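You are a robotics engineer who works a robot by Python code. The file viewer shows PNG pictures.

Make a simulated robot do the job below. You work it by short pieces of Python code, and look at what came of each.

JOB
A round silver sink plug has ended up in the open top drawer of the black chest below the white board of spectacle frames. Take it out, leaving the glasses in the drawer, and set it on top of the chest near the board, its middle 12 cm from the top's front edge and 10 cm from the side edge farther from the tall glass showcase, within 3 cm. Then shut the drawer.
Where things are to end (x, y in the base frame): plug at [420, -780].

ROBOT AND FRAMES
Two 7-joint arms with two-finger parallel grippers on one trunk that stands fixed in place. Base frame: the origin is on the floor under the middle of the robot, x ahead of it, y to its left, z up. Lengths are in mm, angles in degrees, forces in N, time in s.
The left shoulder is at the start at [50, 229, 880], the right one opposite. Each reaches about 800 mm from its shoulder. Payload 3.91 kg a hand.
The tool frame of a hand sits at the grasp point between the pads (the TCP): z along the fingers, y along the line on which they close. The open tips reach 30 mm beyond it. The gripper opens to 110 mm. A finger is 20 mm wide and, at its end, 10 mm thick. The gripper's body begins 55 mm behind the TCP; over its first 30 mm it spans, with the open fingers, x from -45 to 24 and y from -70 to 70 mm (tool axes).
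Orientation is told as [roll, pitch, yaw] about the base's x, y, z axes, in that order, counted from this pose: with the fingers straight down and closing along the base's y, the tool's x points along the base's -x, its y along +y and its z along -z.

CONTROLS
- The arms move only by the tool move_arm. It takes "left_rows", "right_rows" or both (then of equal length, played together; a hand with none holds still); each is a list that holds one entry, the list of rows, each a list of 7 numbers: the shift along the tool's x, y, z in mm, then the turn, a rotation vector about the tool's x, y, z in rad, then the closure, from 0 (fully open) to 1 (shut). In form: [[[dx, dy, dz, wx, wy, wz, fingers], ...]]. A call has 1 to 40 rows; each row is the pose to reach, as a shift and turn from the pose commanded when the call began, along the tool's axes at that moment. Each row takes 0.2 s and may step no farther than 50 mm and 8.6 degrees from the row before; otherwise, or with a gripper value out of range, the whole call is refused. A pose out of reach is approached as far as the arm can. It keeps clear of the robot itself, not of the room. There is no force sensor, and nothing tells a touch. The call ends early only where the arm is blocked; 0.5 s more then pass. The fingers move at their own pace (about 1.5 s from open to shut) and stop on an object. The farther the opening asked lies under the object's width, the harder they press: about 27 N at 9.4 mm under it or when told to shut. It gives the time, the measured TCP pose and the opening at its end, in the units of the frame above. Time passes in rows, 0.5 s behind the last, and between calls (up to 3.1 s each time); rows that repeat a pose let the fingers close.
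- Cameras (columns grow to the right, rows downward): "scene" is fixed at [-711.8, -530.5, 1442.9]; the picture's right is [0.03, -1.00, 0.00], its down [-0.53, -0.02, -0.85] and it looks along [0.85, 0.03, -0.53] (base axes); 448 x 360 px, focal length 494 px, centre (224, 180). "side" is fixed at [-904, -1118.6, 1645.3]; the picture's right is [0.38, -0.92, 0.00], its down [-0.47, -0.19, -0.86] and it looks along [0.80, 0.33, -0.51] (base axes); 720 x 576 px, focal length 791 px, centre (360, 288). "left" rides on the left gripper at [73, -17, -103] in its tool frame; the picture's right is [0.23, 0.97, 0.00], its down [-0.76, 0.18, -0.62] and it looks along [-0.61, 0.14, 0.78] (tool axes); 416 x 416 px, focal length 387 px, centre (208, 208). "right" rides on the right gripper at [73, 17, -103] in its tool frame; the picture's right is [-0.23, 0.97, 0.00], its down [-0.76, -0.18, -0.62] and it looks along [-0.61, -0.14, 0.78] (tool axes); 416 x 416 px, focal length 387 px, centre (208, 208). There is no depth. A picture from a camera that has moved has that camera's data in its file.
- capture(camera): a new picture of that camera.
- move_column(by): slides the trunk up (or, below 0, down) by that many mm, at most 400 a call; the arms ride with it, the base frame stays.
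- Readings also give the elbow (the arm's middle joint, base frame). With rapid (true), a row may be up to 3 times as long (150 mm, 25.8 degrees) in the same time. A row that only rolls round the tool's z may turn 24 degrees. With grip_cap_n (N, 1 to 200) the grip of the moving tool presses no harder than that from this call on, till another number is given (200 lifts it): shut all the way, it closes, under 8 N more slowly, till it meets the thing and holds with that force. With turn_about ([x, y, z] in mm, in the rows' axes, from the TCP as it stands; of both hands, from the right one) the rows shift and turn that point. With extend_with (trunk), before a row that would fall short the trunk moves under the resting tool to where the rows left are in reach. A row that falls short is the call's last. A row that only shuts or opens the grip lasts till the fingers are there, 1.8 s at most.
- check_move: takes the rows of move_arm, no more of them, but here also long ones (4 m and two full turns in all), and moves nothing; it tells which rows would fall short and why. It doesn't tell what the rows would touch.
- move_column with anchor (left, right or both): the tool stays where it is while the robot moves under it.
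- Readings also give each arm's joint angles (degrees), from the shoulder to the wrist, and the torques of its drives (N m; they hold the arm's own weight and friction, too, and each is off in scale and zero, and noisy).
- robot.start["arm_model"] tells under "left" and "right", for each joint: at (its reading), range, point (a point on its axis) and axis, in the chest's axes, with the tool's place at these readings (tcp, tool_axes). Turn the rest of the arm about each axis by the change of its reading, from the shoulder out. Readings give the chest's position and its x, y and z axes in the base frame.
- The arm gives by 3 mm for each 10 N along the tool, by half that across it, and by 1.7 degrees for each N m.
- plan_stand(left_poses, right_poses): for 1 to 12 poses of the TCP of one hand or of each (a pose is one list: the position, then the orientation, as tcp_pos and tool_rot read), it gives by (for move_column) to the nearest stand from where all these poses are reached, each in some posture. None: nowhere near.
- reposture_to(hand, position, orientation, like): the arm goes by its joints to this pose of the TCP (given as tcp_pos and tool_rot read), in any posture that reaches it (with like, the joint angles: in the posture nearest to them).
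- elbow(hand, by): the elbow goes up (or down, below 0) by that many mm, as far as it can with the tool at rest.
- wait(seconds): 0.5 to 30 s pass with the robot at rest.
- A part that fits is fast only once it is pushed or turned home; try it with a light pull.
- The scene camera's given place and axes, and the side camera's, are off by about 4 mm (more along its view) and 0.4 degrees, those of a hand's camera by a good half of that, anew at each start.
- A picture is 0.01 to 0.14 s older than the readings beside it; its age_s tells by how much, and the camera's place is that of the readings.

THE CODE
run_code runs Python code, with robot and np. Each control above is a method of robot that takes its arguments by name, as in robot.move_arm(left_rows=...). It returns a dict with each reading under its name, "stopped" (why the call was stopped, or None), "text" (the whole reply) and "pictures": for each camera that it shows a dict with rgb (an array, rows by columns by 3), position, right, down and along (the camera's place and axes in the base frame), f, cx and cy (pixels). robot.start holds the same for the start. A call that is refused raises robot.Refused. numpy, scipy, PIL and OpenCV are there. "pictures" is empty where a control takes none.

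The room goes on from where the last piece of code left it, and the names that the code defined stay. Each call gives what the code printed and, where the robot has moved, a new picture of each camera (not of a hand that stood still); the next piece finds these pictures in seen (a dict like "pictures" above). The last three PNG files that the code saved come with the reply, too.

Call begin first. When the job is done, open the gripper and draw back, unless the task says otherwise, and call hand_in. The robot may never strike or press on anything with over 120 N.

Request:
begin()

```text
The code runs in /workdir/runs/start0.
time: 0.0
left_tcp_pos: [486.3, -39.2, 915.7]
left_tool_rot: [0.1, -0.1, 0.1]
left_opening: 110.1
left_joint angles: [106.9, -3.4, -69.7, 55.1, 93.6, -115.2, 62.5]
left_joint torques: [14.57, 0.41, 5.52, 0.19, 0.14, 0.0, 0.1]
left_elbow: [340.2, 194.1, 975.8]
right_tcp_pos: [314.1, -372.0, 868.4]
right_tool_rot: [0.0, -0.1, 0.0]
right_opening: 110.1
right_joint angles: [7.6, 113.9, 13.9, 117.7, 121.4, -96.9, 31.1]
right_joint torques: [4.58, 8.42, 5.94, -2.66, 0.05, -0.1, -0.04]
right_elbow: [50.1, -509.2, 1011.7]
trunk travel left (down, up): [-100.0, 403.0]
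chest position: [1.0, -0.2, 881.4]
chest axes: [[1.0, 0.0002, 0.0], [-0.0002, 1.0, 0.0], [0.0, 0.0, 1.0]]
at 0 s; pictures: scene, right, left, side
```

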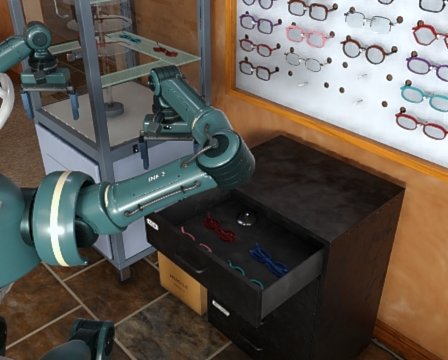

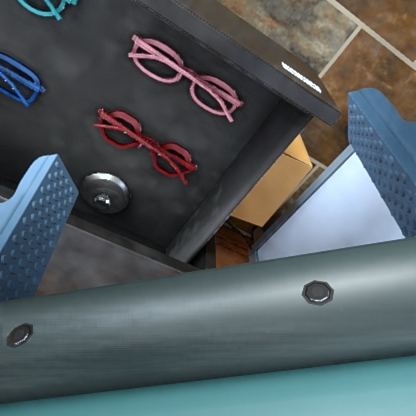

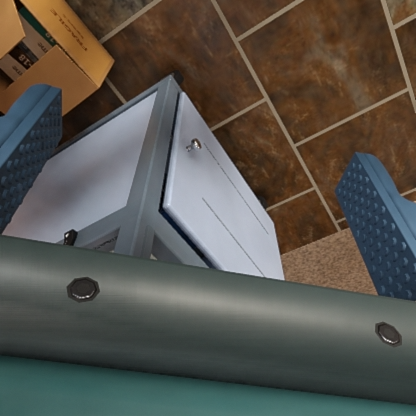

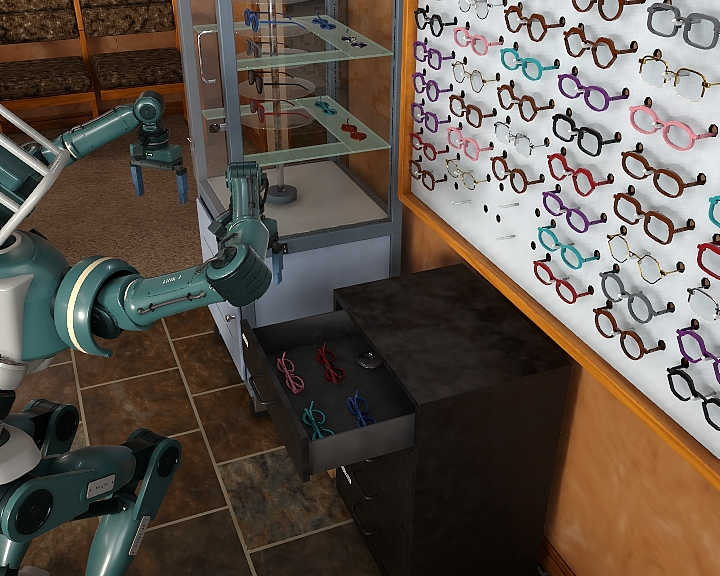

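```python
import numpy as np, cv2, json
from PIL import Image
S=robot.start
print(S.keys())
for k,v in S['pictures'].items():
    print(k,{a:(np.round(b,4).tolist() if a!='rgb' else b.shape) for a,b in v.items()})
print(S['arm_model'])
def up(img,name,box=None,s=3,gamma=1.0):
    im=np.asarray(img)
    if box: im=im[box[1]:box[3],box[0]:box[2]]
    im=(255*(im/255.)**gamma).astype(np.uint8)
    im=cv2.resize(im,None,fx=s,fy=s,interpolation=cv2.INTER_CUBIC)
    Image.fromarray(im).save(name)
P0=S['pictures']
up(P0['side']['rgb'],'a.png',(220,240,600,576),3,0.6)
up(P0['scene']['rgb'],'b.png',(120,110,448,360),3,0.6)
up(P0['right']['rgb'],'c.png',None,2.5,0.7)
```

```text
dict_keys(['stopped', 'text', 'time', 'left_tcp_pos', 'left_tool_rot', 'left_opening', 'left_joint angles', 'left_joint torques', 'left_elbow', 'right_tcp_pos', 'right_tool_rot', 'right_opening', 'right_joint angles', 'right_joint torques', 'right_elbow', 'trunk travel left (down, up)', 'chest position', 'chest axes', 'pictures', 'arm_model'])
scene {'position': [-711.8, -530.5, 1442.9], 'right': [0.0319, -0.9995, 0.0], 'down': [-0.5295, -0.0169, -0.8481], 'along': [0.8477, 0.0271, -0.5298], 'f': 494.5, 'cx': 224.0, 'cy': 180.0, 'age_s': 0.047, 'rgb': (360, 448, 3)}
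right {'position': [242.4, -354.6, 972.1], 'right': [0.2275, 0.9738, 0.0001], 'down': [0.7619, -0.178, 0.6228], 'along': [0.6066, -0.1416, -0.7823], 'f': 387.0, 'cx': 208.0, 'cy': 208.0, 'age_s': 0.031, 'rgb': (416, 416, 3)}
left {'position': [413.9, -56.2, 1017.4], 'right': [-0.2277, 0.9737, 0.0007], 'down': [0.7609, 0.1775, 0.6241], 'along': [0.6076, 0.1427, -0.7813], 'f': 387.0, 'cx': 208.0, 'cy': 208.0, 'age_s': 0.047, 'rgb': (416, 416, 3)}
side {'position': [-904.0, -1118.6, 1645.3], 'right': [0.3826, -0.9239, 0.0], 'down': [-0.4698, -0.1945, -0.8611], 'along': [0.7956, 0.3294, -0.5084], 'f': 791.3, 'cx': 360.0, 'cy': 288.0, 'age_s': 0.027, 'rgb': (576, 720, 3)}
{'left': {'at': [106.9, -3.42, -69.7, 55.1, 93.64, -115.17, 62.48], 'range': [[-66.0, 170.0], [-23.0, 147.0], [-147.0, 147.0], [2.0, 144.0], [-164.0, 164.0], [-115.0, 115.0], [-172.0, 172.0]], 'point': [[50.0, 164.6, 0.0], [50.0, 229.0, 0.0], [138.8, 223.4, 27.0], [343.0, 191.8, 96.3], [400.7, 124.5, 138.2], [486.4, -39.1, 224.9], [486.4, -39.1, 169.9]], 'axis': [[0.0, -1.0, 0.0], [-0.2907, 0.0, 0.9568], [-0.9551, 0.0597, -0.2902], [0.2528, -0.3464, -0.9034], [-0.4198, 0.802, -0.425], [-0.886, -0.4637, 0.0002], [0.0003, -0.0002, 1.0]], 'slides': [False, False, False, False, False, False, False], 'tcp': [486.3, -39.1, 34.9], 'tool_axes': [[-1.0, -0.0018, 0.0003], [-0.0018, 1.0, 0.0002], [-0.0003, 0.0002, -1.0]]}, 'right': {'at': [7.58, 113.92, 13.95, 117.71, 121.35, -96.87, 31.06], 'range': [[-66.0, 170.0], [-23.0, 147.0], [-147.0, 147.0], [2.0, 144.0], [-164.0, 164.0], [-115.0, 115.0], [-172.0, 172.0]], 'point': [[50.0, -164.6, 0.0], [50.0, -229.0, 0.0], [45.0, -314.0, 37.4], [52.1, -510.4, 131.5], [141.5, -476.6, 153.3], [315.1, -372.3, 177.8], [315.1, -372.3, 122.8]], 'axis': [[0.0, -1.0, 0.0], [-0.9913, 0.0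, -0.1319], [-0.0535, -0.9141, 0.4018], [-0.356, 0.3934, 0.8476], [0.8509, 0.5115, 0.1199], [0.5152, -0.8571, 0.0004], [0.0004, -0.0002, -1.0]], 'slides': [False, False, False, False, False, False, False], 'tcp': [315.1, -372.3, -12.2], 'tool_axes': [[-1.0, 0.0009, -0.0004], [0.0009, 1.0, -0.0002], [0.0004, -0.0002, -1.0]]}}
at 0 s; pictures: a.png, b.png, c.png
```

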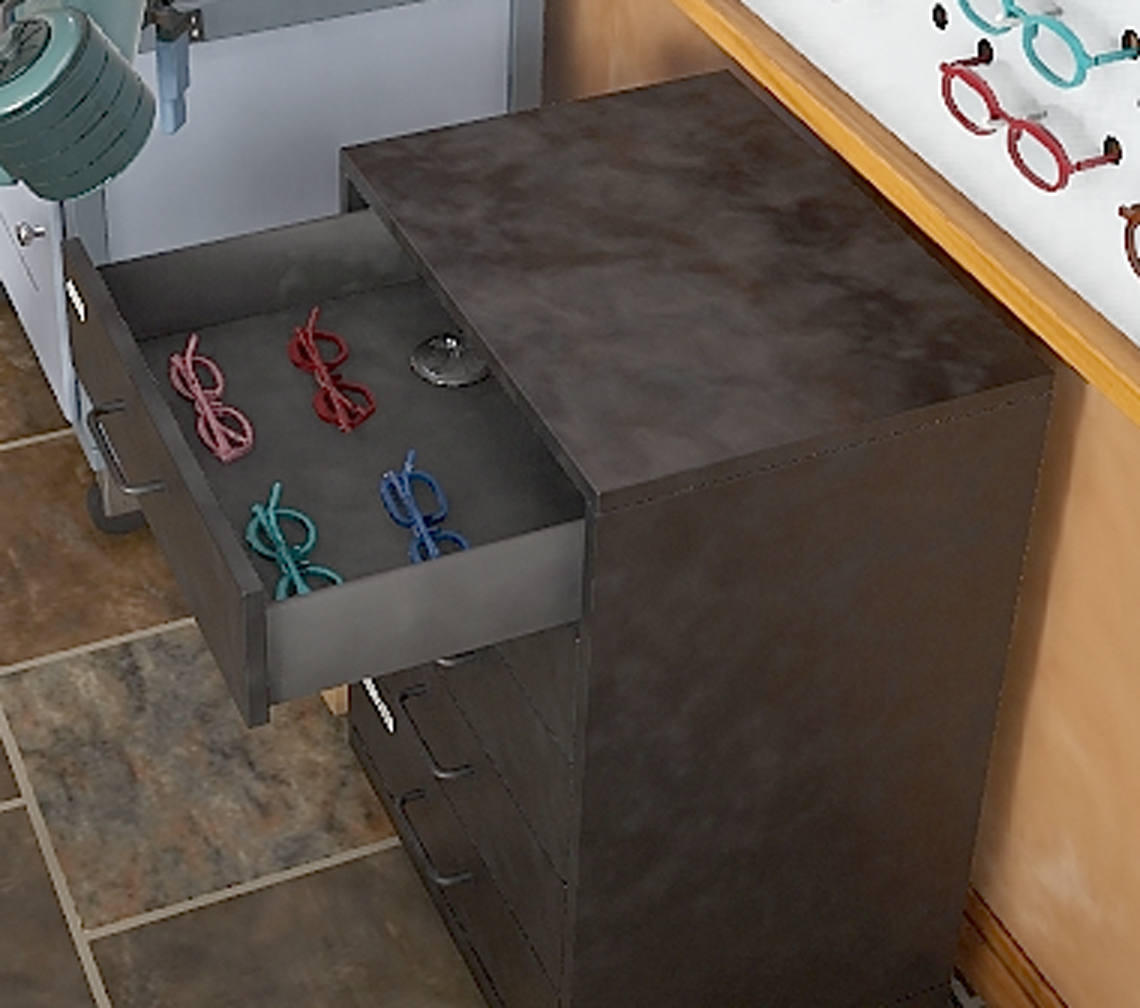

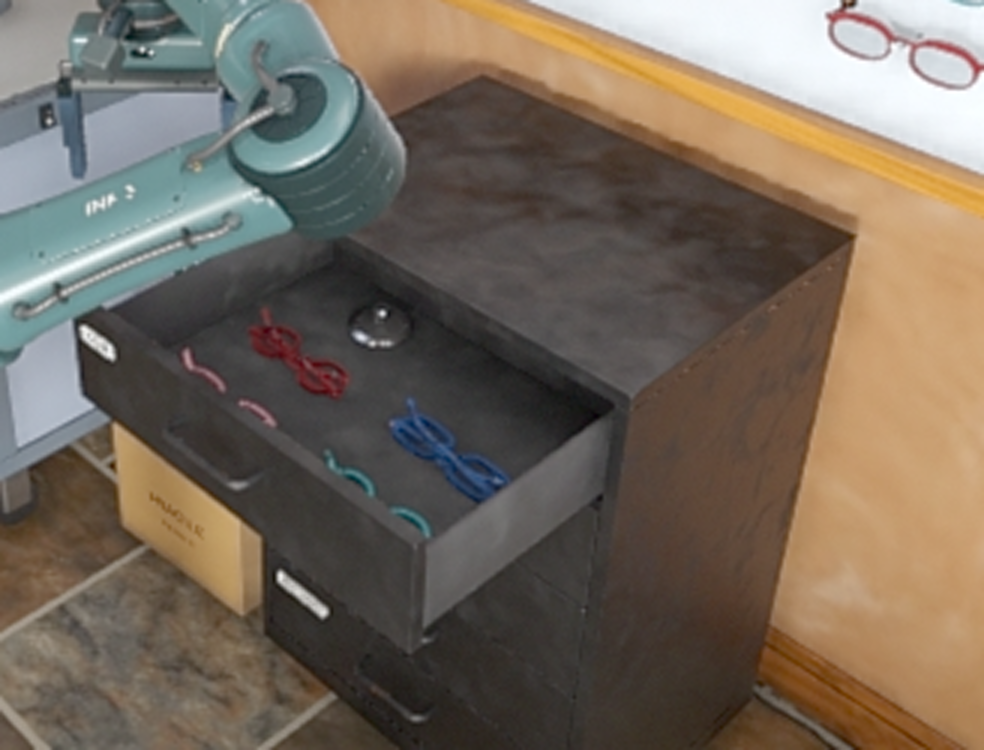

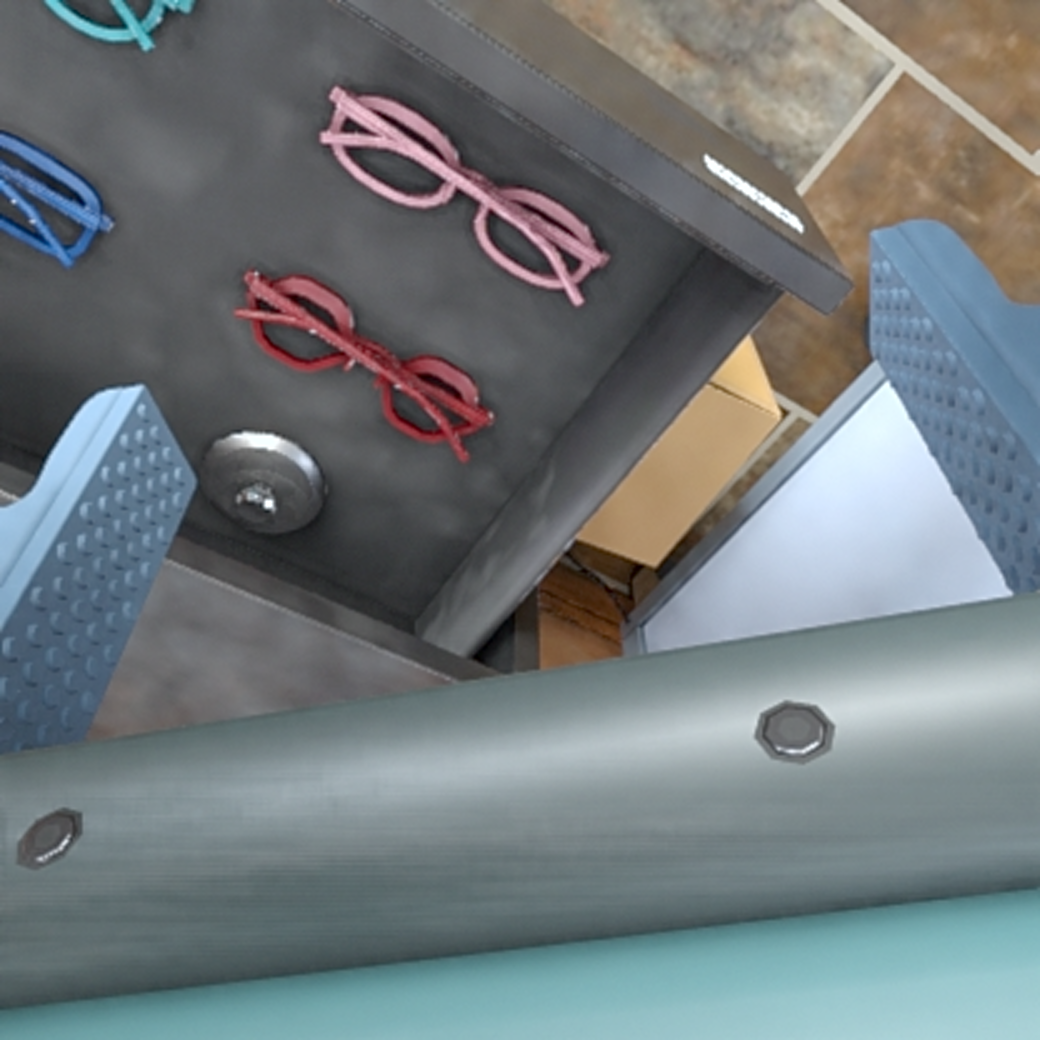

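```python
def ray(c,u,v):
    d=np.array(c['along'])+np.array(c['right'])*(u-c['cx'])/c['f']+np.array(c['down'])*(v-c['cy'])/c['f']
    return np.array(c['position'],float),d/np.linalg.norm(d)
def tri(*obs):
    A=np.zeros((3,3));b=np.zeros(3);rs=[]
    for c,u,v in obs:
        o,d=ray(c,u,v);M=np.eye(3)-np.outer(d,d);A+=M;b+=M@o;rs.append((o,M))
    p=np.linalg.solve(A,b)
    return np.round(p,1),[round(float(np.linalg.norm(M@(p-o))),1) for o,M in rs]
def onz(c,u,v,z):
    o,d=ray(c,u,v);return np.round(o+d*(z-o[2])/d[2],1)
def proj(c,p):
    q=np.array(p,float)-np.array(c['position']);z=q@np.array(c['along'])
    return np.array([c['cx']+c['f']*(q@np.array(c['right']))/z,c['cy']+c['f']*(q@np.array(c['down']))/z])
sd=lambda x,y:(P0['side'],220+x/3,240+y/3)
sc=lambda x,y:(P0['scene'],120+x/3,110+y/3)
rt=lambda x,y:(P0['right'],x/2.5,y/2.5)
print('top front right',tri(sd(598,496),sc(632,398)))
print('top back right',tri(sd(1053,374),sc(853,236)))
print('top back left',tri(sd(728,69),sc(482,76)))
print('plug knob',tri(sd(452,342),sc(381,312),rt(256,500)))
print('plug centre',tri(sd(450,362),sc(380,328),rt(264,483)))
print('drawer front top right outer',tri(sd(245,594),sc(414,545)))
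print('drawer front top left outer',tri(sd(63,241),sc(76,319),rt(853,285)))
print('drawer front bottom right',tri(sd(250,726),sc(413,652)))
print('red',tri(sd(316,308),sc(266,310),rt(465,460)))
print('blue',tri(sd(412,452),sc(411,400),rt(70,266)))
print('pink',tri(sd(194,336),sc(186,349),rt(580,303)))
```

```text
top front right (array([ 253.2, -763.5,  665.9]), [3.1, 3.1])
top back right (array([  503.1, -1012.7,   666.2]), [1.5, 1.5])
top back left (array([ 849.5, -679. ,  660.1]), [3.7, 3.7])
plug knob (array([ 511.7, -560.6,  563.4]), [3.1, 4.8, 2.2])
plug centre (array([ 512.4, -560. ,  544.1]), [3.2, 5.8, 4.3])
drawer front top right outer (array([ 104.5, -581.1,  641.8]), [3.6, 3.6])
drawer front top left outer (array([ 426.2, -266.6,  623.4]), [13.5, 15.7, 2.6])
drawer front bottom right (array([  95.7, -584.1,  537. ]), [4.6, 4.6])
red (array([ 509.8, -444.7,  565.7]), [3.7, 5.6, 3.0])
blue (array([ 368.8, -587.2,  566.5]), [3.0, 4.5, 3.0])
pink (array([ 439.2, -371.3,  565.7]), [2.7, 3.6, 2.0])
at 0 s; pictures: none, as the robot has not moved
```

```python
from scipy.spatial.transform import Rotation as Rot, Slerp
R0=np.diag([-1.,1,-1])
def Rof(rpy): return Rot.from_euler('xyz',rpy,degrees=True).as_matrix()@R0
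def rpyof(R): return Rot.from_matrix(R@R0).as_euler('xyz',degrees=True)
last=S
cmd={'right':[np.array(S['right_tcp_pos'],float),Rof(S['right_tool_rot']),0.0],
     'left':[np.array(S['left_tcp_pos'],float),Rof(S['left_tool_rot']),0.0]}
def mkrows(h,way,step=30,astep=6):
    p0,Rr,g0=cmd[h]; rows=[]; p,R,g=p0,Rr,g0
    for (p1,R1,g1) in way:
        p1=p if p1 is None else np.array(p1,float); R1=R if R1 is None else R1; g1=g if g1 is None else g1
        ang=np.degrees(Rot.from_matrix(R.T@R1).magnitude())
        n=max(1,int(np.ceil(np.linalg.norm(p1-p)/step)),int(np.ceil(ang/astep)))
        rv=Rot.from_matrix(R.T@R1).as_rotvec()
        for i in range(1,n+1):
            t=i/n; pi=p+(p1-p)*t; Ri=R@Rot.from_rotvec(rv*t).as_matrix()
            rows.append([*(Rr.T@(pi-p0)),*Rot.from_matrix(Rr.T@Ri).as_rotvec(),g+(g1-g)*t])
        p,R,g=p1,R1,g1
    return [[float(x) for x in r] for r in rows],[p,R,g]
def rep(r,h='right'):
    print('t',r.get('time'),'stopped',r['stopped'],'| pos',r[h+'_tcp_pos'],'rot',r[h+'_tool_rot'],'open',r[h+'_opening'],'\n  q',r[h+'_joint angles'],'tau',r[h+'_joint torques'],'elbow',r[h+'_elbow'],'chest',r['chest position'])
def go(h,way,step=30,astep=6,**kw):
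    global last
    rows,end=mkrows(h,way,step,astep)
    r=robot.move_arm(**{h+'_rows':[rows]},**kw); last=r
    cmd[h]=end; rep(r,h)
    e=np.array(r[h+'_tcp_pos'])-end[0]; ea=np.degrees(Rot.from_matrix(Rof(r[h+'_tool_rot']).T@end[1]).magnitude())
    print('  err',np.round(e,1),round(ea,2))
    if r['stopped'] or np.linalg.norm(e)>6: print(r['text'])
    return r
def chk(h,way):
    rows,end=mkrows(h,way,120,25)
    r=robot.check_move(**{h+'_rows':[rows]}); print(r['text']); return r
# chest frame
O=np.array([253.,-763.,0]); th=np.radians(44.2)
U=np.array([np.cos(th),np.sin(th),0]); D=np.array([np.sin(th),-np.cos(th),0]); Z=np.array([0,0,1.])
def C(u,d,z): return O+U*u+D*d+Z*z
def toC(p): q=np.array(p)-O; return np.round([q@U,q@D,q[2]],1)
def Rt(tilt,yawoff=0):
    # fingers tilted toward chest depth, closing along U
    t=np.radians(tilt); z=-Z*np.cos(t)+D*np.sin(t); y=U.copy(); x=np.cross(y,z)
    return Rot.from_euler('z',yawoff,degrees=True).as_matrix()@np.column_stack([x,y,z])
print(rpyof(Rt(0)),rpyof(Rt(30)),toC([512,-560,545]),toC(cmd['right'][0]))
chk('right',[(C(320,-130,790),Rt(10),0)])
chk('right',[(C(320,-130,790),Rt(10),0),(C(327,-40,650),Rt(35),0),(C(327,36,570),Rt(35),0)])
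```

```text
[  0.    0.  -45.8] [  0.  -30.  -45.8] [327.2  35.  545. ] [ 316.4 -237.7  868.4]
every row is in reach
every row is in reach
at 0 s; pictures: scene, side
```

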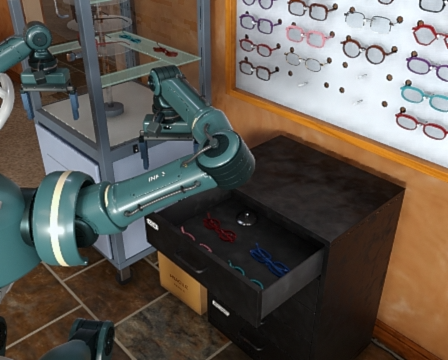

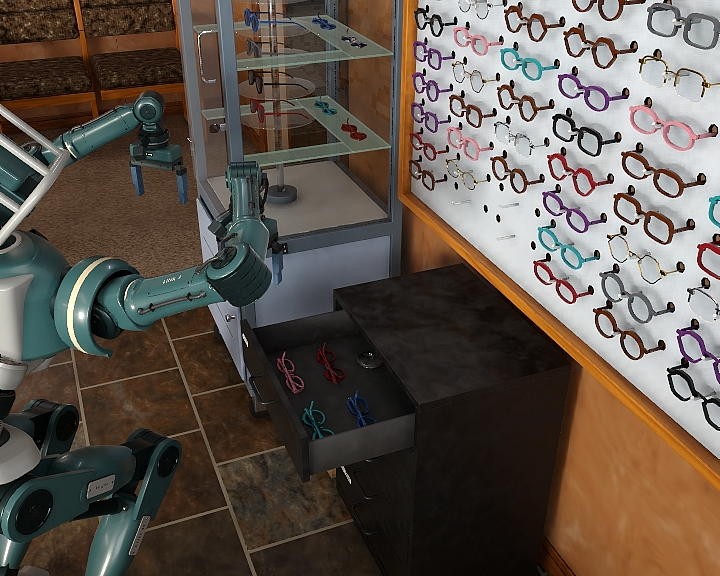

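```python
r=go('right',[(C(320,-130,780),Rt(0),0)],step=20,astep=4)
V1=r['pictures']
up(V1['right']['rgb'],'a.png',None,2.5,0.7)
```

```text
t 2.9 stopped None | pos [392.5, -448.3, 779.0] rot [-0.1, 0.2, -46.1] open 110.1 
  q [-13.2, 117.0, 8.6, 101.5, 115.0, -79.7, 60.4] tau [7.5, 9.82, 6.58, -2.28, 0.07, -0.05, 0.02] elbow [101.7, -504.9, 1015.3] chest [1.0, -0.2, 881.4]
  err [ 0.7 -1.6 -1. ] 0.37
Traceback (most recent call last):
  File "code4", line 4, in <module>
    up(V1['right']['rgb'],'a.png',None,2.5,0.7)
       ~~^^^^^^^^^
KeyError: 'right'
at 3 s; pictures: scene, right, side
```

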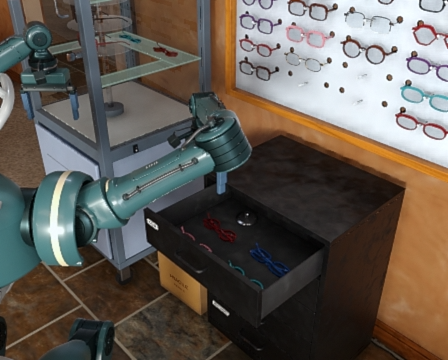

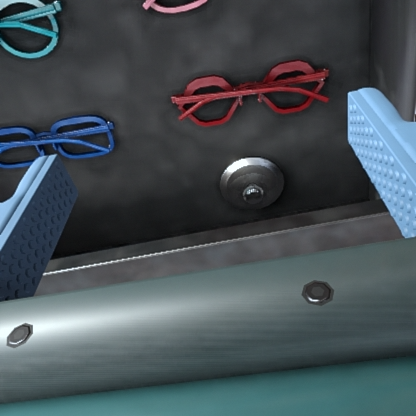

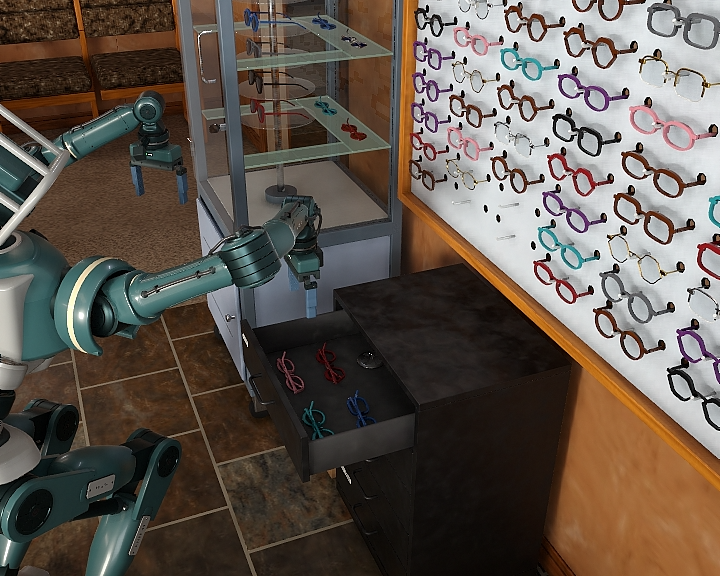

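```python
V1=dict(seen)
up(V1['right']['rgb'],'a.png',None,2.5,0.6)
up(V1['right']['rgb'],'b.png',(202,135,302,235),8,0.6)
up(V1['side']['rgb'],'c.png',(320,280,420,400),8,0.55)
print({a:b for a,b in V1['right'].items() if a!='rgb'})
```

```text
{'position': array([ 355. , -382.4,  882.8]), 'right': array([ 0.8582,  0.5132, -0.0024]), 'down': array([ 0.4041, -0.6727,  0.6199]), 'along': array([ 0.3166, -0.5329, -0.7847]), 'f': 387.0, 'cx': 208.0, 'cy': 208.0, 'age_s': 0.023}
at 3 s; pictures: a.png, b.png, c.png
```

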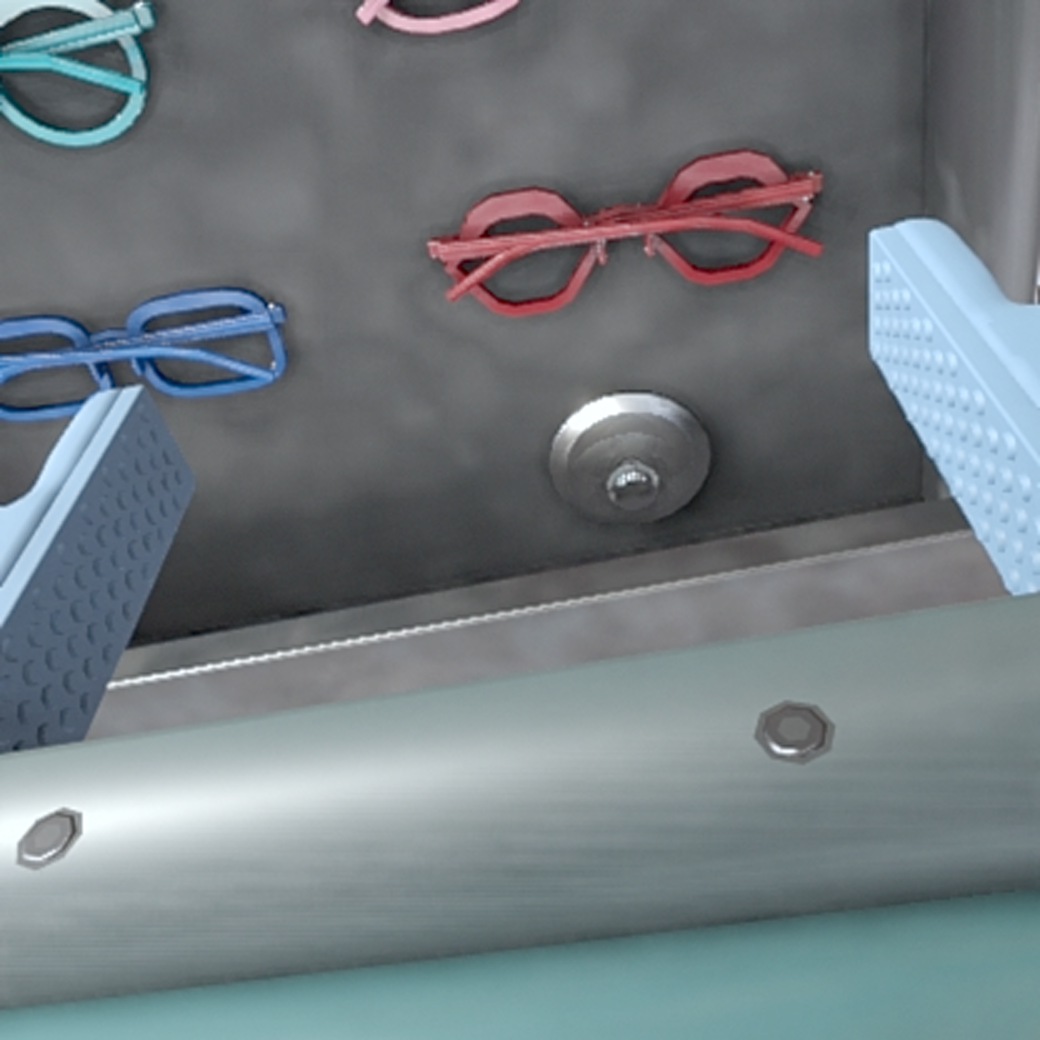

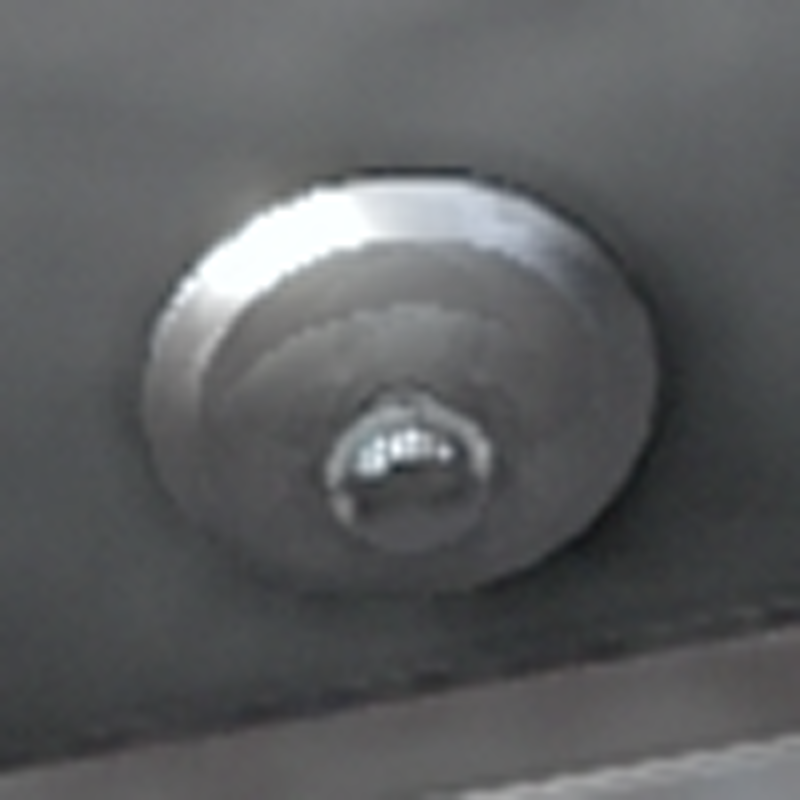

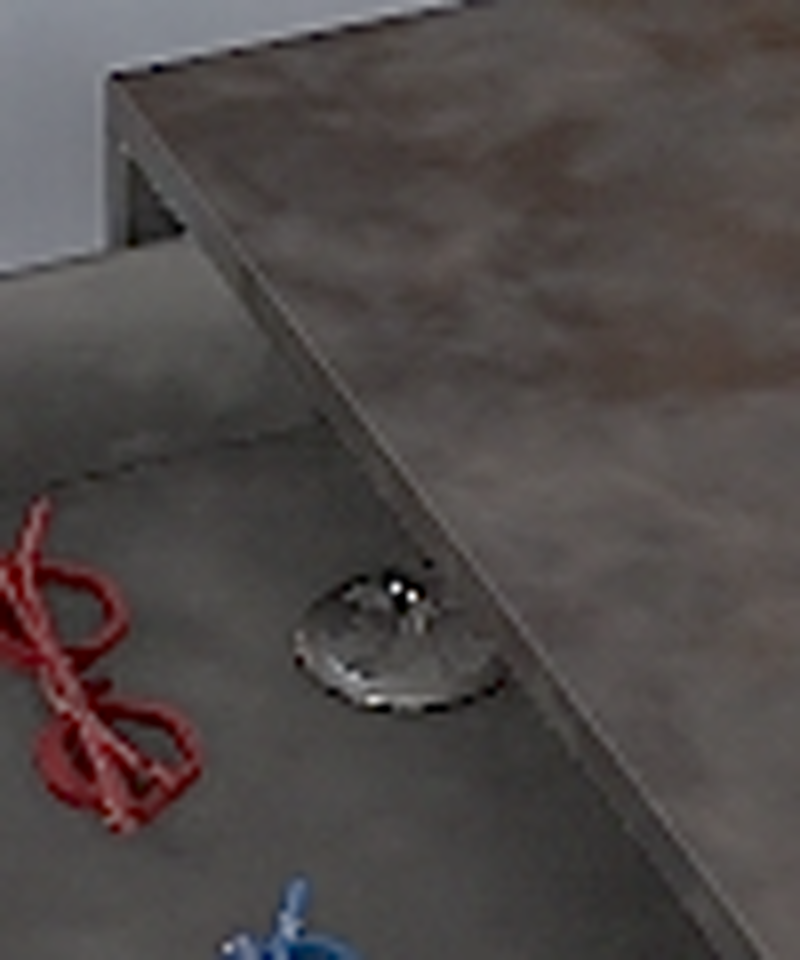

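```python
r=go('right',[(C(200,-100,770),Rt(0),0)],step=20,astep=4)
V2=robot.capture(camera='right')['pictures']['right']
r=go('right',[(C(340,-120,720),Rt(20),0)],step=20,astep=4)
V3=robot.capture(camera='right')['pictures']['right']
up(V2['rgb'],'a.png',None,2.5,0.6)
up(V3['rgb'],'b.png',None,2.5,0.6)
```

```text
t 4.7 stopped None | pos [327.3, -552.2, 769.9] rot [0.1, 0.1, -45.9] open 110.1 
  q [20.7, 111.1, -25.7, 96.9, 109.4, -84.2, 43.5] tau [3.97, 11.36, 6.94, -1.94, -0.03, -0.02, -0.03] elbow [29.9, -521.8, 981.7] chest [0.9, -0.2, 881.4]
  err [ 0.6 -0.3 -0.1] 0.17
t 6.8 stopped None | pos [415.3, -439.5, 719.8] rot [0.1, -20.0, -45.7] open 110.1 
  q [-19.5, 112.4, 9.8, 115.7, 84.1, -67.4, 82.2] tau [6.48, 9.13, 6.76, -1.42, -0.22, 0.04, 0.01] elbow [106.7, -513.5, 990.2] chest [1.1, -0.1, 881.9]
  err [ 2.2  0.4 -0.2] 0.16
at 7 s; pictures: scene, right, side, a.png, b.png
```

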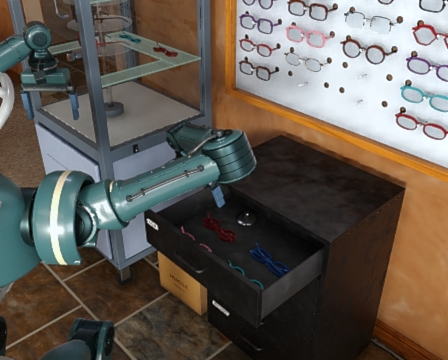

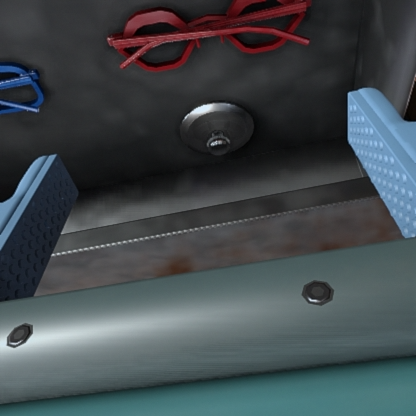

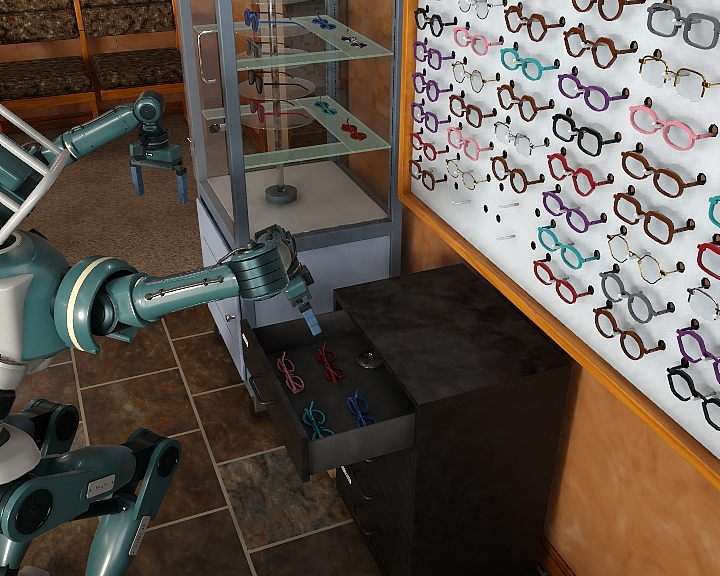

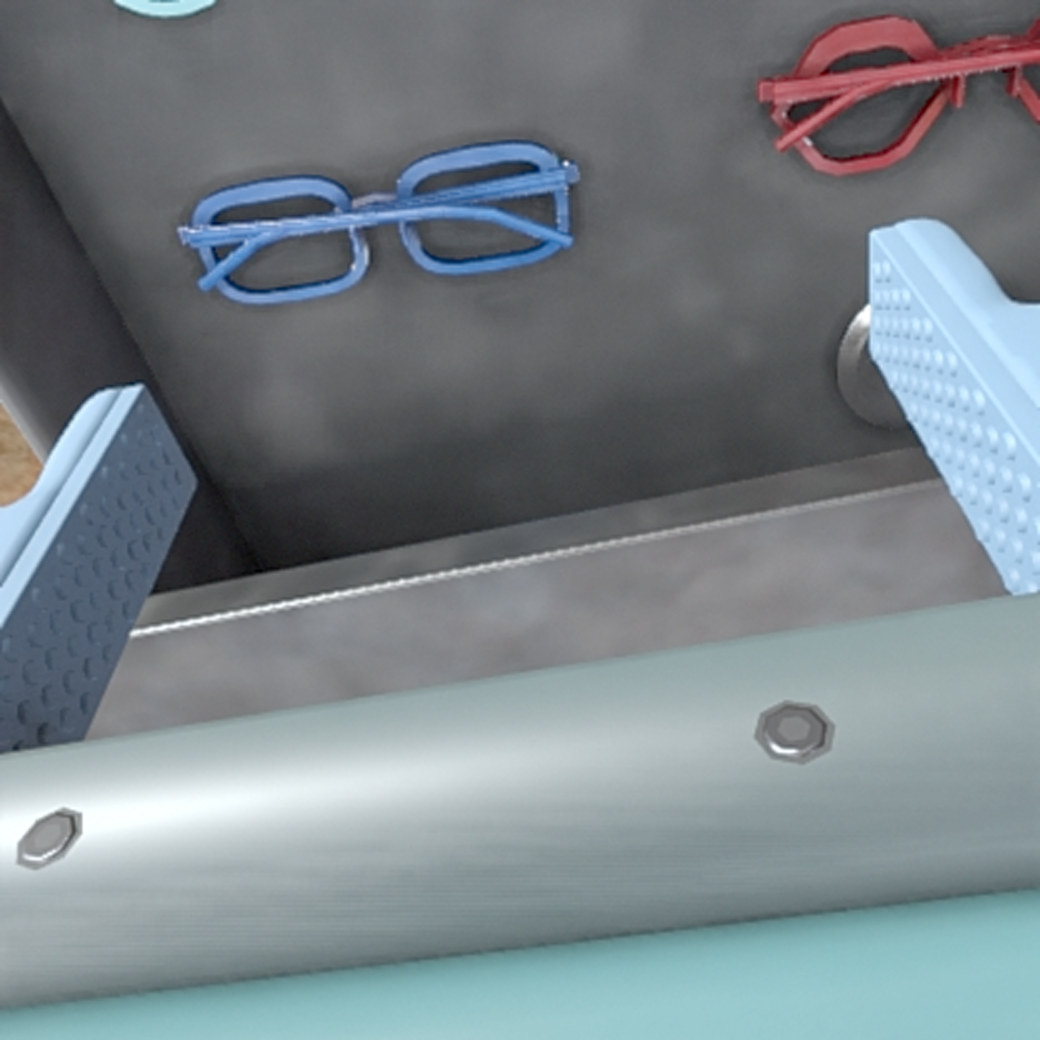

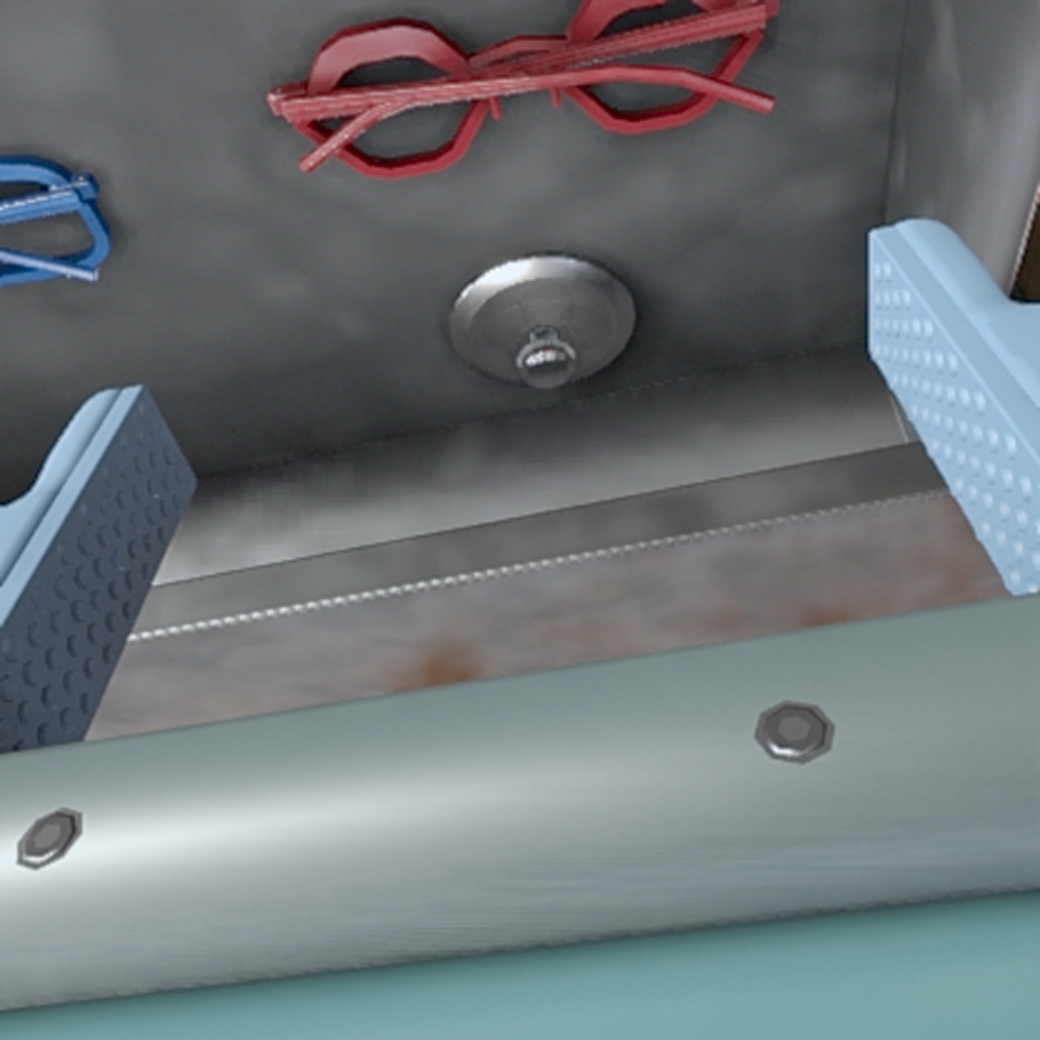

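```python
h=lambda V,x,y:(V,x/2.5-0.0,y/2.5-0.0)
A0=P0['right'];A1=V1['right']
def T(name,*o):
    p,e=tri(*o);print(name,p,toC(p),e);return p
T('knob',h(A0,256,500),h(A1,633,486),h(V3,546,362))
T('knob+fixed',h(A0,256,500),h(A1,633,486),h(V3,546,362),sd(452,344),sc(381,314))
T('disc',h(A0,264,483),h(A1,630,458),h(V3,542,320))
T('red tipL',h(A0,465,460),h(A1,822,250),h(V3,773,105))
T('red tipR',h(A0,237,314),h(A1,449,297),h(V2,779,150),h(V3,303,167))
T('red hingeR',h(A0,250,275),h(A1,431,249),h(V2,761,90),h(V3,272,100))
T('blue tip',h(A0,70,266),h(A1,274,377),h(V2,570,243),h(V3,96,275))
def line3(*obs):
    # each: cam, p1, p2 -> plane; intersect planes; solve for d,z at u=const with free direction
    N=[];b=[]
    for c,p1,p2 in obs:
        o,d1=ray(c,*p1);_,d2=ray(c,*p2);n=np.cross(d1,d2);n/=np.linalg.norm(n);N.append(n);b.append(n@o)
    N=np.array(N);b=np.array(b)
    out=[]
    for u in (100,330):
        x=np.linalg.lstsq(np.column_stack([N@D,N@Z]),b-N@(O+U*u),rcond=None)[0];out.append([u,*np.round(x,1)])
    return out
f=lambda x,y:(x/2.5,y/2.5)
print('top edge',line3((A1,f(110,686),f(970,535)),(V2,f(135,634),f(940,482)),(V3,f(130,638),f(940,493)),(A0,f(170,560),f(455,680))))
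print('top edge+side',line3((A1,f(110,686),f(970,535)),(V2,f(135,634),f(940,482)),(V3,f(130,638),f(940,493)),(P0['side'],sd(342,149)[1:],sd(598,496)[1:])))
print('under edge',line3((A1,f(130,648),f(950,497)),(V2,f(155,594),f(920,447)),(V3,f(155,586),f(918,442))))
for z in (660,665):
  for V,a,b in ((A1,(110,686),(970,535)),(V2,(135,634),(940,482)),(V3,(130,638),(940,493))):
    print(z,toC(onz(V,*f(*a),z)),toC(onz(V,*f(*b),z)))
for z in (540,545,550):
    print(z,'disc L/R',toC(onz(V3,*f(449,325),z)),toC(onz(V3,*f(636,315),z)),'near/far',toC(onz(V3,*f(540,252),z)),toC(onz(V3,*f(545,387),z)),'back wall',toC(onz(V3,*f(600,392),z)))
```

```text
knob [ 516.  -562.6  560.9] [328.3  39.7 560.9] [0.7, 0.8, 0.5]
knob+fixed [ 514.1 -561.   561. ] [328.   37.2 561. ] [2.2, 1.3, 2.0, 3.1, 6.2]
disc [ 516.9 -562.5  541.3] [329.   40.2 541.3] [2.1, 1.5, 0.6]
red tipL [ 511.6 -444.7  566.1] [407.3 -47.9 566.1] [2.0, 1.2, 0.7]
red tipR [ 412.8 -530.1  555.6] [276.9 -55.6 555.6] [1.8, 1.5, 0.6, 1.0]
red hingeR [ 399.4 -520.1  546.8] [274.3 -72.1 546.8] [1.6, 0.8, 0.2, 1.0]
blue tip [ 369.9 -588.   565.7] [205.8 -44.  565.7] [2.2, 1.5, 0.3, 0.7]
top edge [[100, np.float64(6.3), np.float64(662.5)], [330, np.float64(4.1), np.float64(663.0)]]
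top edge+side [[100, np.float64(4.3), np.float64(664.1)], [330, np.float64(2.7), np.float64(663.9)]]
under edge [[100, np.float64(3.9), np.float64(648.1)], [330, np.float64(2.1), np.float64(647.7)]]
660 [145.1   7.5 660. ] [426.1   5.4 660. ]
660 [ 52.7   9.8 660. ] [294.5   7.  660. ]
660 [198.2  10.2 660. ] [431.3   8.6 660. ]
665 [149.5   2.9 665. ] [424.1   0.8 665. ]
665 [ 56.6   5.5 665. ] [292.7   2.8 665. ]
665 [204.3   1.4 665. ] [ 4.285e+02 -3.000e-01  6.650e+02]
540 disc L/R [295.2  33.2 540. ] [363.2  48.5 540. ] near/far [334.7   8.1 540. ] [322.5  79.  540. ] back wall [343.7  89.1 540. ]
545 disc L/R [296.6  28.1 545. ] [363.1  43.2 545. ] near/far [335.2   3.6 545. ] [323.2  73.  545. ] back wall [343.9  82.8 545. ]
550 disc L/R [297.8  23.  550. ] [363.   37.7 550. ] near/far [335.7  -1.1 550. ] [323.9  67.  550. ] back wall [344.3  76.6 550. ]
at 7 s; pictures: none, as the robot has not moved
```

```python
r=go('right',[(C(300,-200,780),Rt(0),0)],step=20,astep=4)
V4=robot.capture(camera='right')['pictures']['right']
r=go('right',[(C(240,-300,760),Rt(0),0)],step=20,astep=4)
V5=robot.capture(camera='right')['pictures']['right']
up(V4['rgb'],'a.png',None,2.5,0.6)
up(V5['rgb'],'b.png',None,2.5,0.6)
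```

```text
t 8.5 stopped None | pos [328.4, -410.6, 778.6] rot [-0.1, 0.1, -45.6] open 110.1 
  q [12.1, 105.4, -3.9, 118.9, 107.4, -90.2, 72.4] tau [4.91, 9.83, 6.48, -1.68, 0.09, -0.18, -0.07] elbow [53.6, -527.9, 963.4] chest [1.0, -0.2, 880.9]
  err [-0.2 -0.1 -1.4] 0.25
t 10.1 stopped None | pos [216.8, -380.2, 758.9] rot [0.1, 0.0, -46.0] open 110.1 
  q [43.2, 125.8, -39.6, 142.2, 113.1, -75.8, 71.2] tau [0.16, 5.72, 5.17, -2.52, 0.15, -0.17, -0.01] elbow [-56.5, -488.4, 1015.3] chest [1.1, -0.2, 880.9]
  err [ 0.9  0.4 -1.1] 0.22
at 10 s; pictures: scene, right, side, a.png, b.png
```

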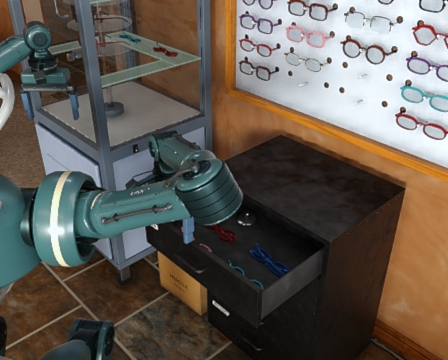

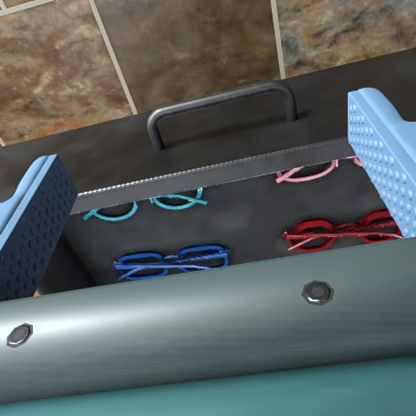

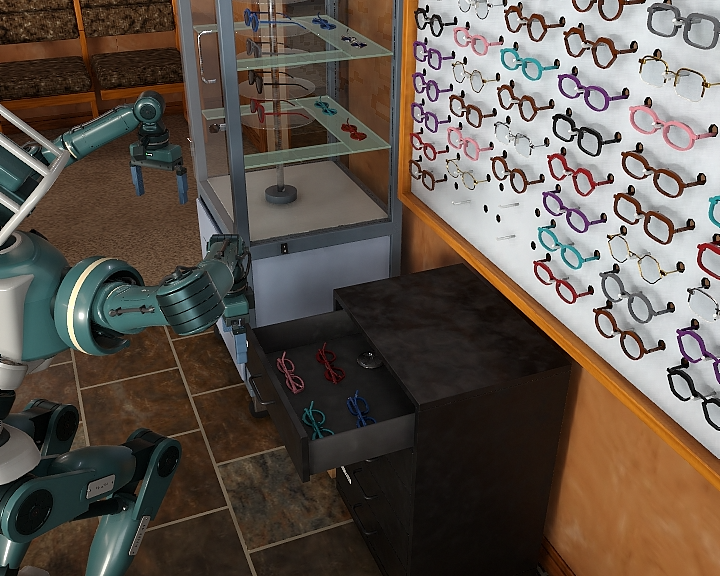

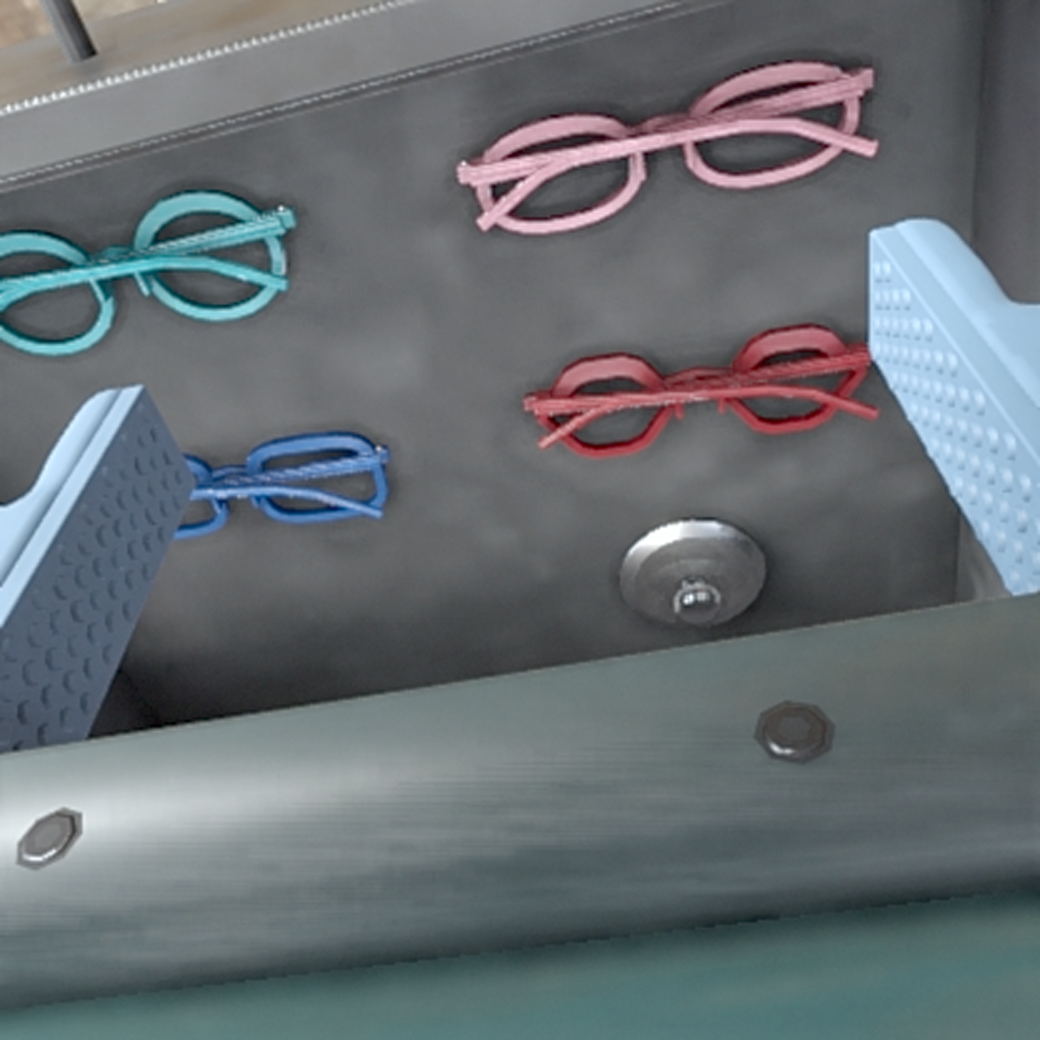

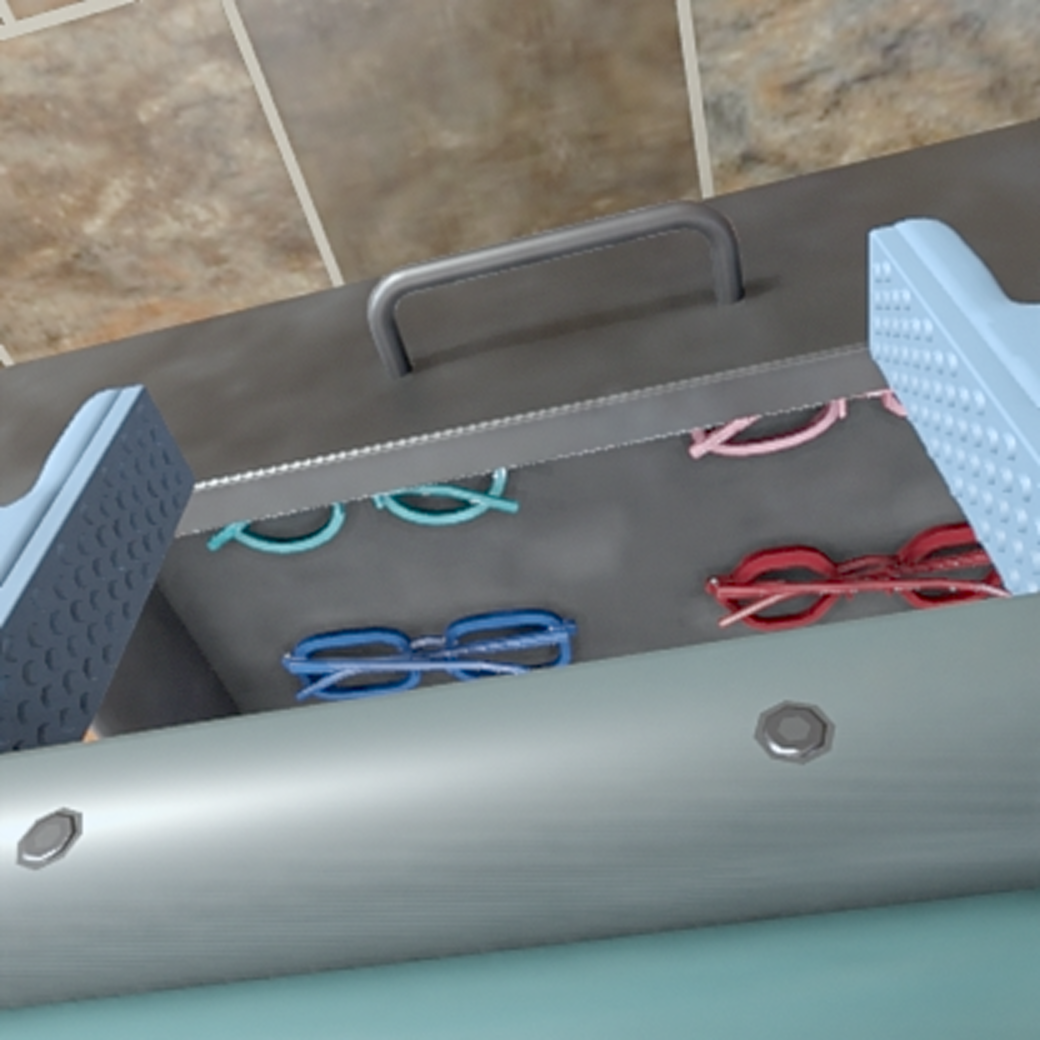

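```python
print('front outer top',line3((V4,f(0,110),f(405,2)),(V5,f(195,488),f(865,345)),(A0,f(440,0),f(853,285))))
print('front inner top',line3((V4,f(0,181),f(680,5)),(V5,f(175,537),f(890,391)),(A0,f(345,0),f(828,313))))
print('front inner top 2',line3((V4,f(0,181),f(680,5)),(V5,f(175,537),f(890,391))))
T('handle foot R',h(V4,85,56),h(V5,402,372),sd(163,486))
T('handle foot L',h(V5,732,298),sd(124,404))
T('handle corner R',h(V5,385,285),sd(126,489),sc(237,487))
T('handle corner L',h(V5,712,215),sd(91,415),sc(166,433))
T('knob',h(A0,256,500),h(A1,633,486),h(V3,546,362),h(V4,696,601))
T('pink tipR',h(A0,322,138),h(A1,362,20),h(V4,482,226),h(V5,695,455))
T('pink hingeR',h(A0,335,92),h(V4,461,174))
T('teal tip',h(A0,150,48),h(A1,139,88),h(V4,287,285),h(V5,517,508))
print('handle bar',line3((V5,f(420,274),f(670,216)),(P0['side'],sd(91,418)[1:],sd(124,485)[1:])))
print('handle bar',line3((V5,f(420,274),f(670,216)),(P0['scene'],sc(168,436)[1:],sc(230,484)[1:])))
```

```text
front outer top [[100, np.float64(-236.3), np.float64(644.7)], [330, np.float64(-236.2), np.float64(640.4)]]
front inner top [[100, np.float64(-219.4), np.float64(642.1)], [330, np.float64(-221.8), np.float64(642.3)]]
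front inner top 2 [[100, np.float64(-220.3), np.float64(643.3)], [330, np.float64(-221.6), np.float64(642.0)]]
handle foot R [ 223.9 -459.4  606.1] [ 190.8 -237.9  606.1] [0.6, 0.5, 0.3]
handle foot L [ 294.5 -389.3  607.2] [ 290.3 -239.   607.2] [0.8, 0.8]
handle corner R [ 206.9 -438.3  603.4] [ 193.3 -264.9  603.4] [0.4, 5.0, 5.0]
handle corner L [ 275.  -372.7  601.5] [ 287.9 -264.5  601.5] [1.2, 4.2, 5.0]
knob [ 516.  -562.9  560.8] [328.1  39.9 560.8] [0.5, 1.0, 0.6, 0.7]
pink tipR [ 345.9 -462.8  556.7] [ 275.9 -150.4  556.7] [1.6, 1.1, 0.3, 0.6]
pink hingeR [ 331.8 -453.1  551.9] [ 272.5 -167.2  551.9] [0.6, 0.6]
teal tip [ 296.  -512.3  568.2] [ 205.6 -149.8  568.2] [1.7, 1.2, 0.3, 0.9]
handle bar [[100, np.float64(-245.8), np.float64(555.0)], [330, np.float64(-258.6), np.float64(584.3)]]
handle bar [[100, np.float64(-259.7), np.float64(588.6)], [330, np.float64(-257.6), np.float64(581.7)]]
at 10 s; pictures: none, as the robot has not moved
```

```python
r=go('right',[(C(240,-190,740),Rt(0),1.0),(None,None,1.0)],step=20,astep=4)
r=go('right',[(C(240,-195,650),Rt(0),1.0)],step=15,astep=4)
print(toC(r['right_tcp_pos']))
```

```text
t 11.7 stopped None | pos [292.8, -459.1, 738.5] rot [-0.2, 0.4, -45.8] open 0.1 
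  q [33.2, 112.6, -37.1, 119.9, 105.9, -79.7, 61.2] tau [3.74, 9.18, 6.07, -1.49, -0.04, 0.0, -0.02] elbow [1.6, -521.6, 977.7] chest [1.0, -0.2, 880.9]
  err [ 0.2  0.4 -1.5] 0.45
t 13.6 stopped None | pos [289.7, -455.5, 648.2] rot [-0.2, 0.3, -46.1] open 0.1 
  q [27.8, 107.7, -47.3, 121.3, 94.8, -66.8, 65.2] tau [3.82, 10.04, 5.95, -0.36, 0.12, -0.04, -0.04] elbow [25.4, -530.6, 954.6] chest [1.0, -0.2, 880.9]
  err [ 0.6  0.4 -1.8] 0.47
[ 240.7 -194.9  648.2]
at 14 s; pictures: scene, right, side
```

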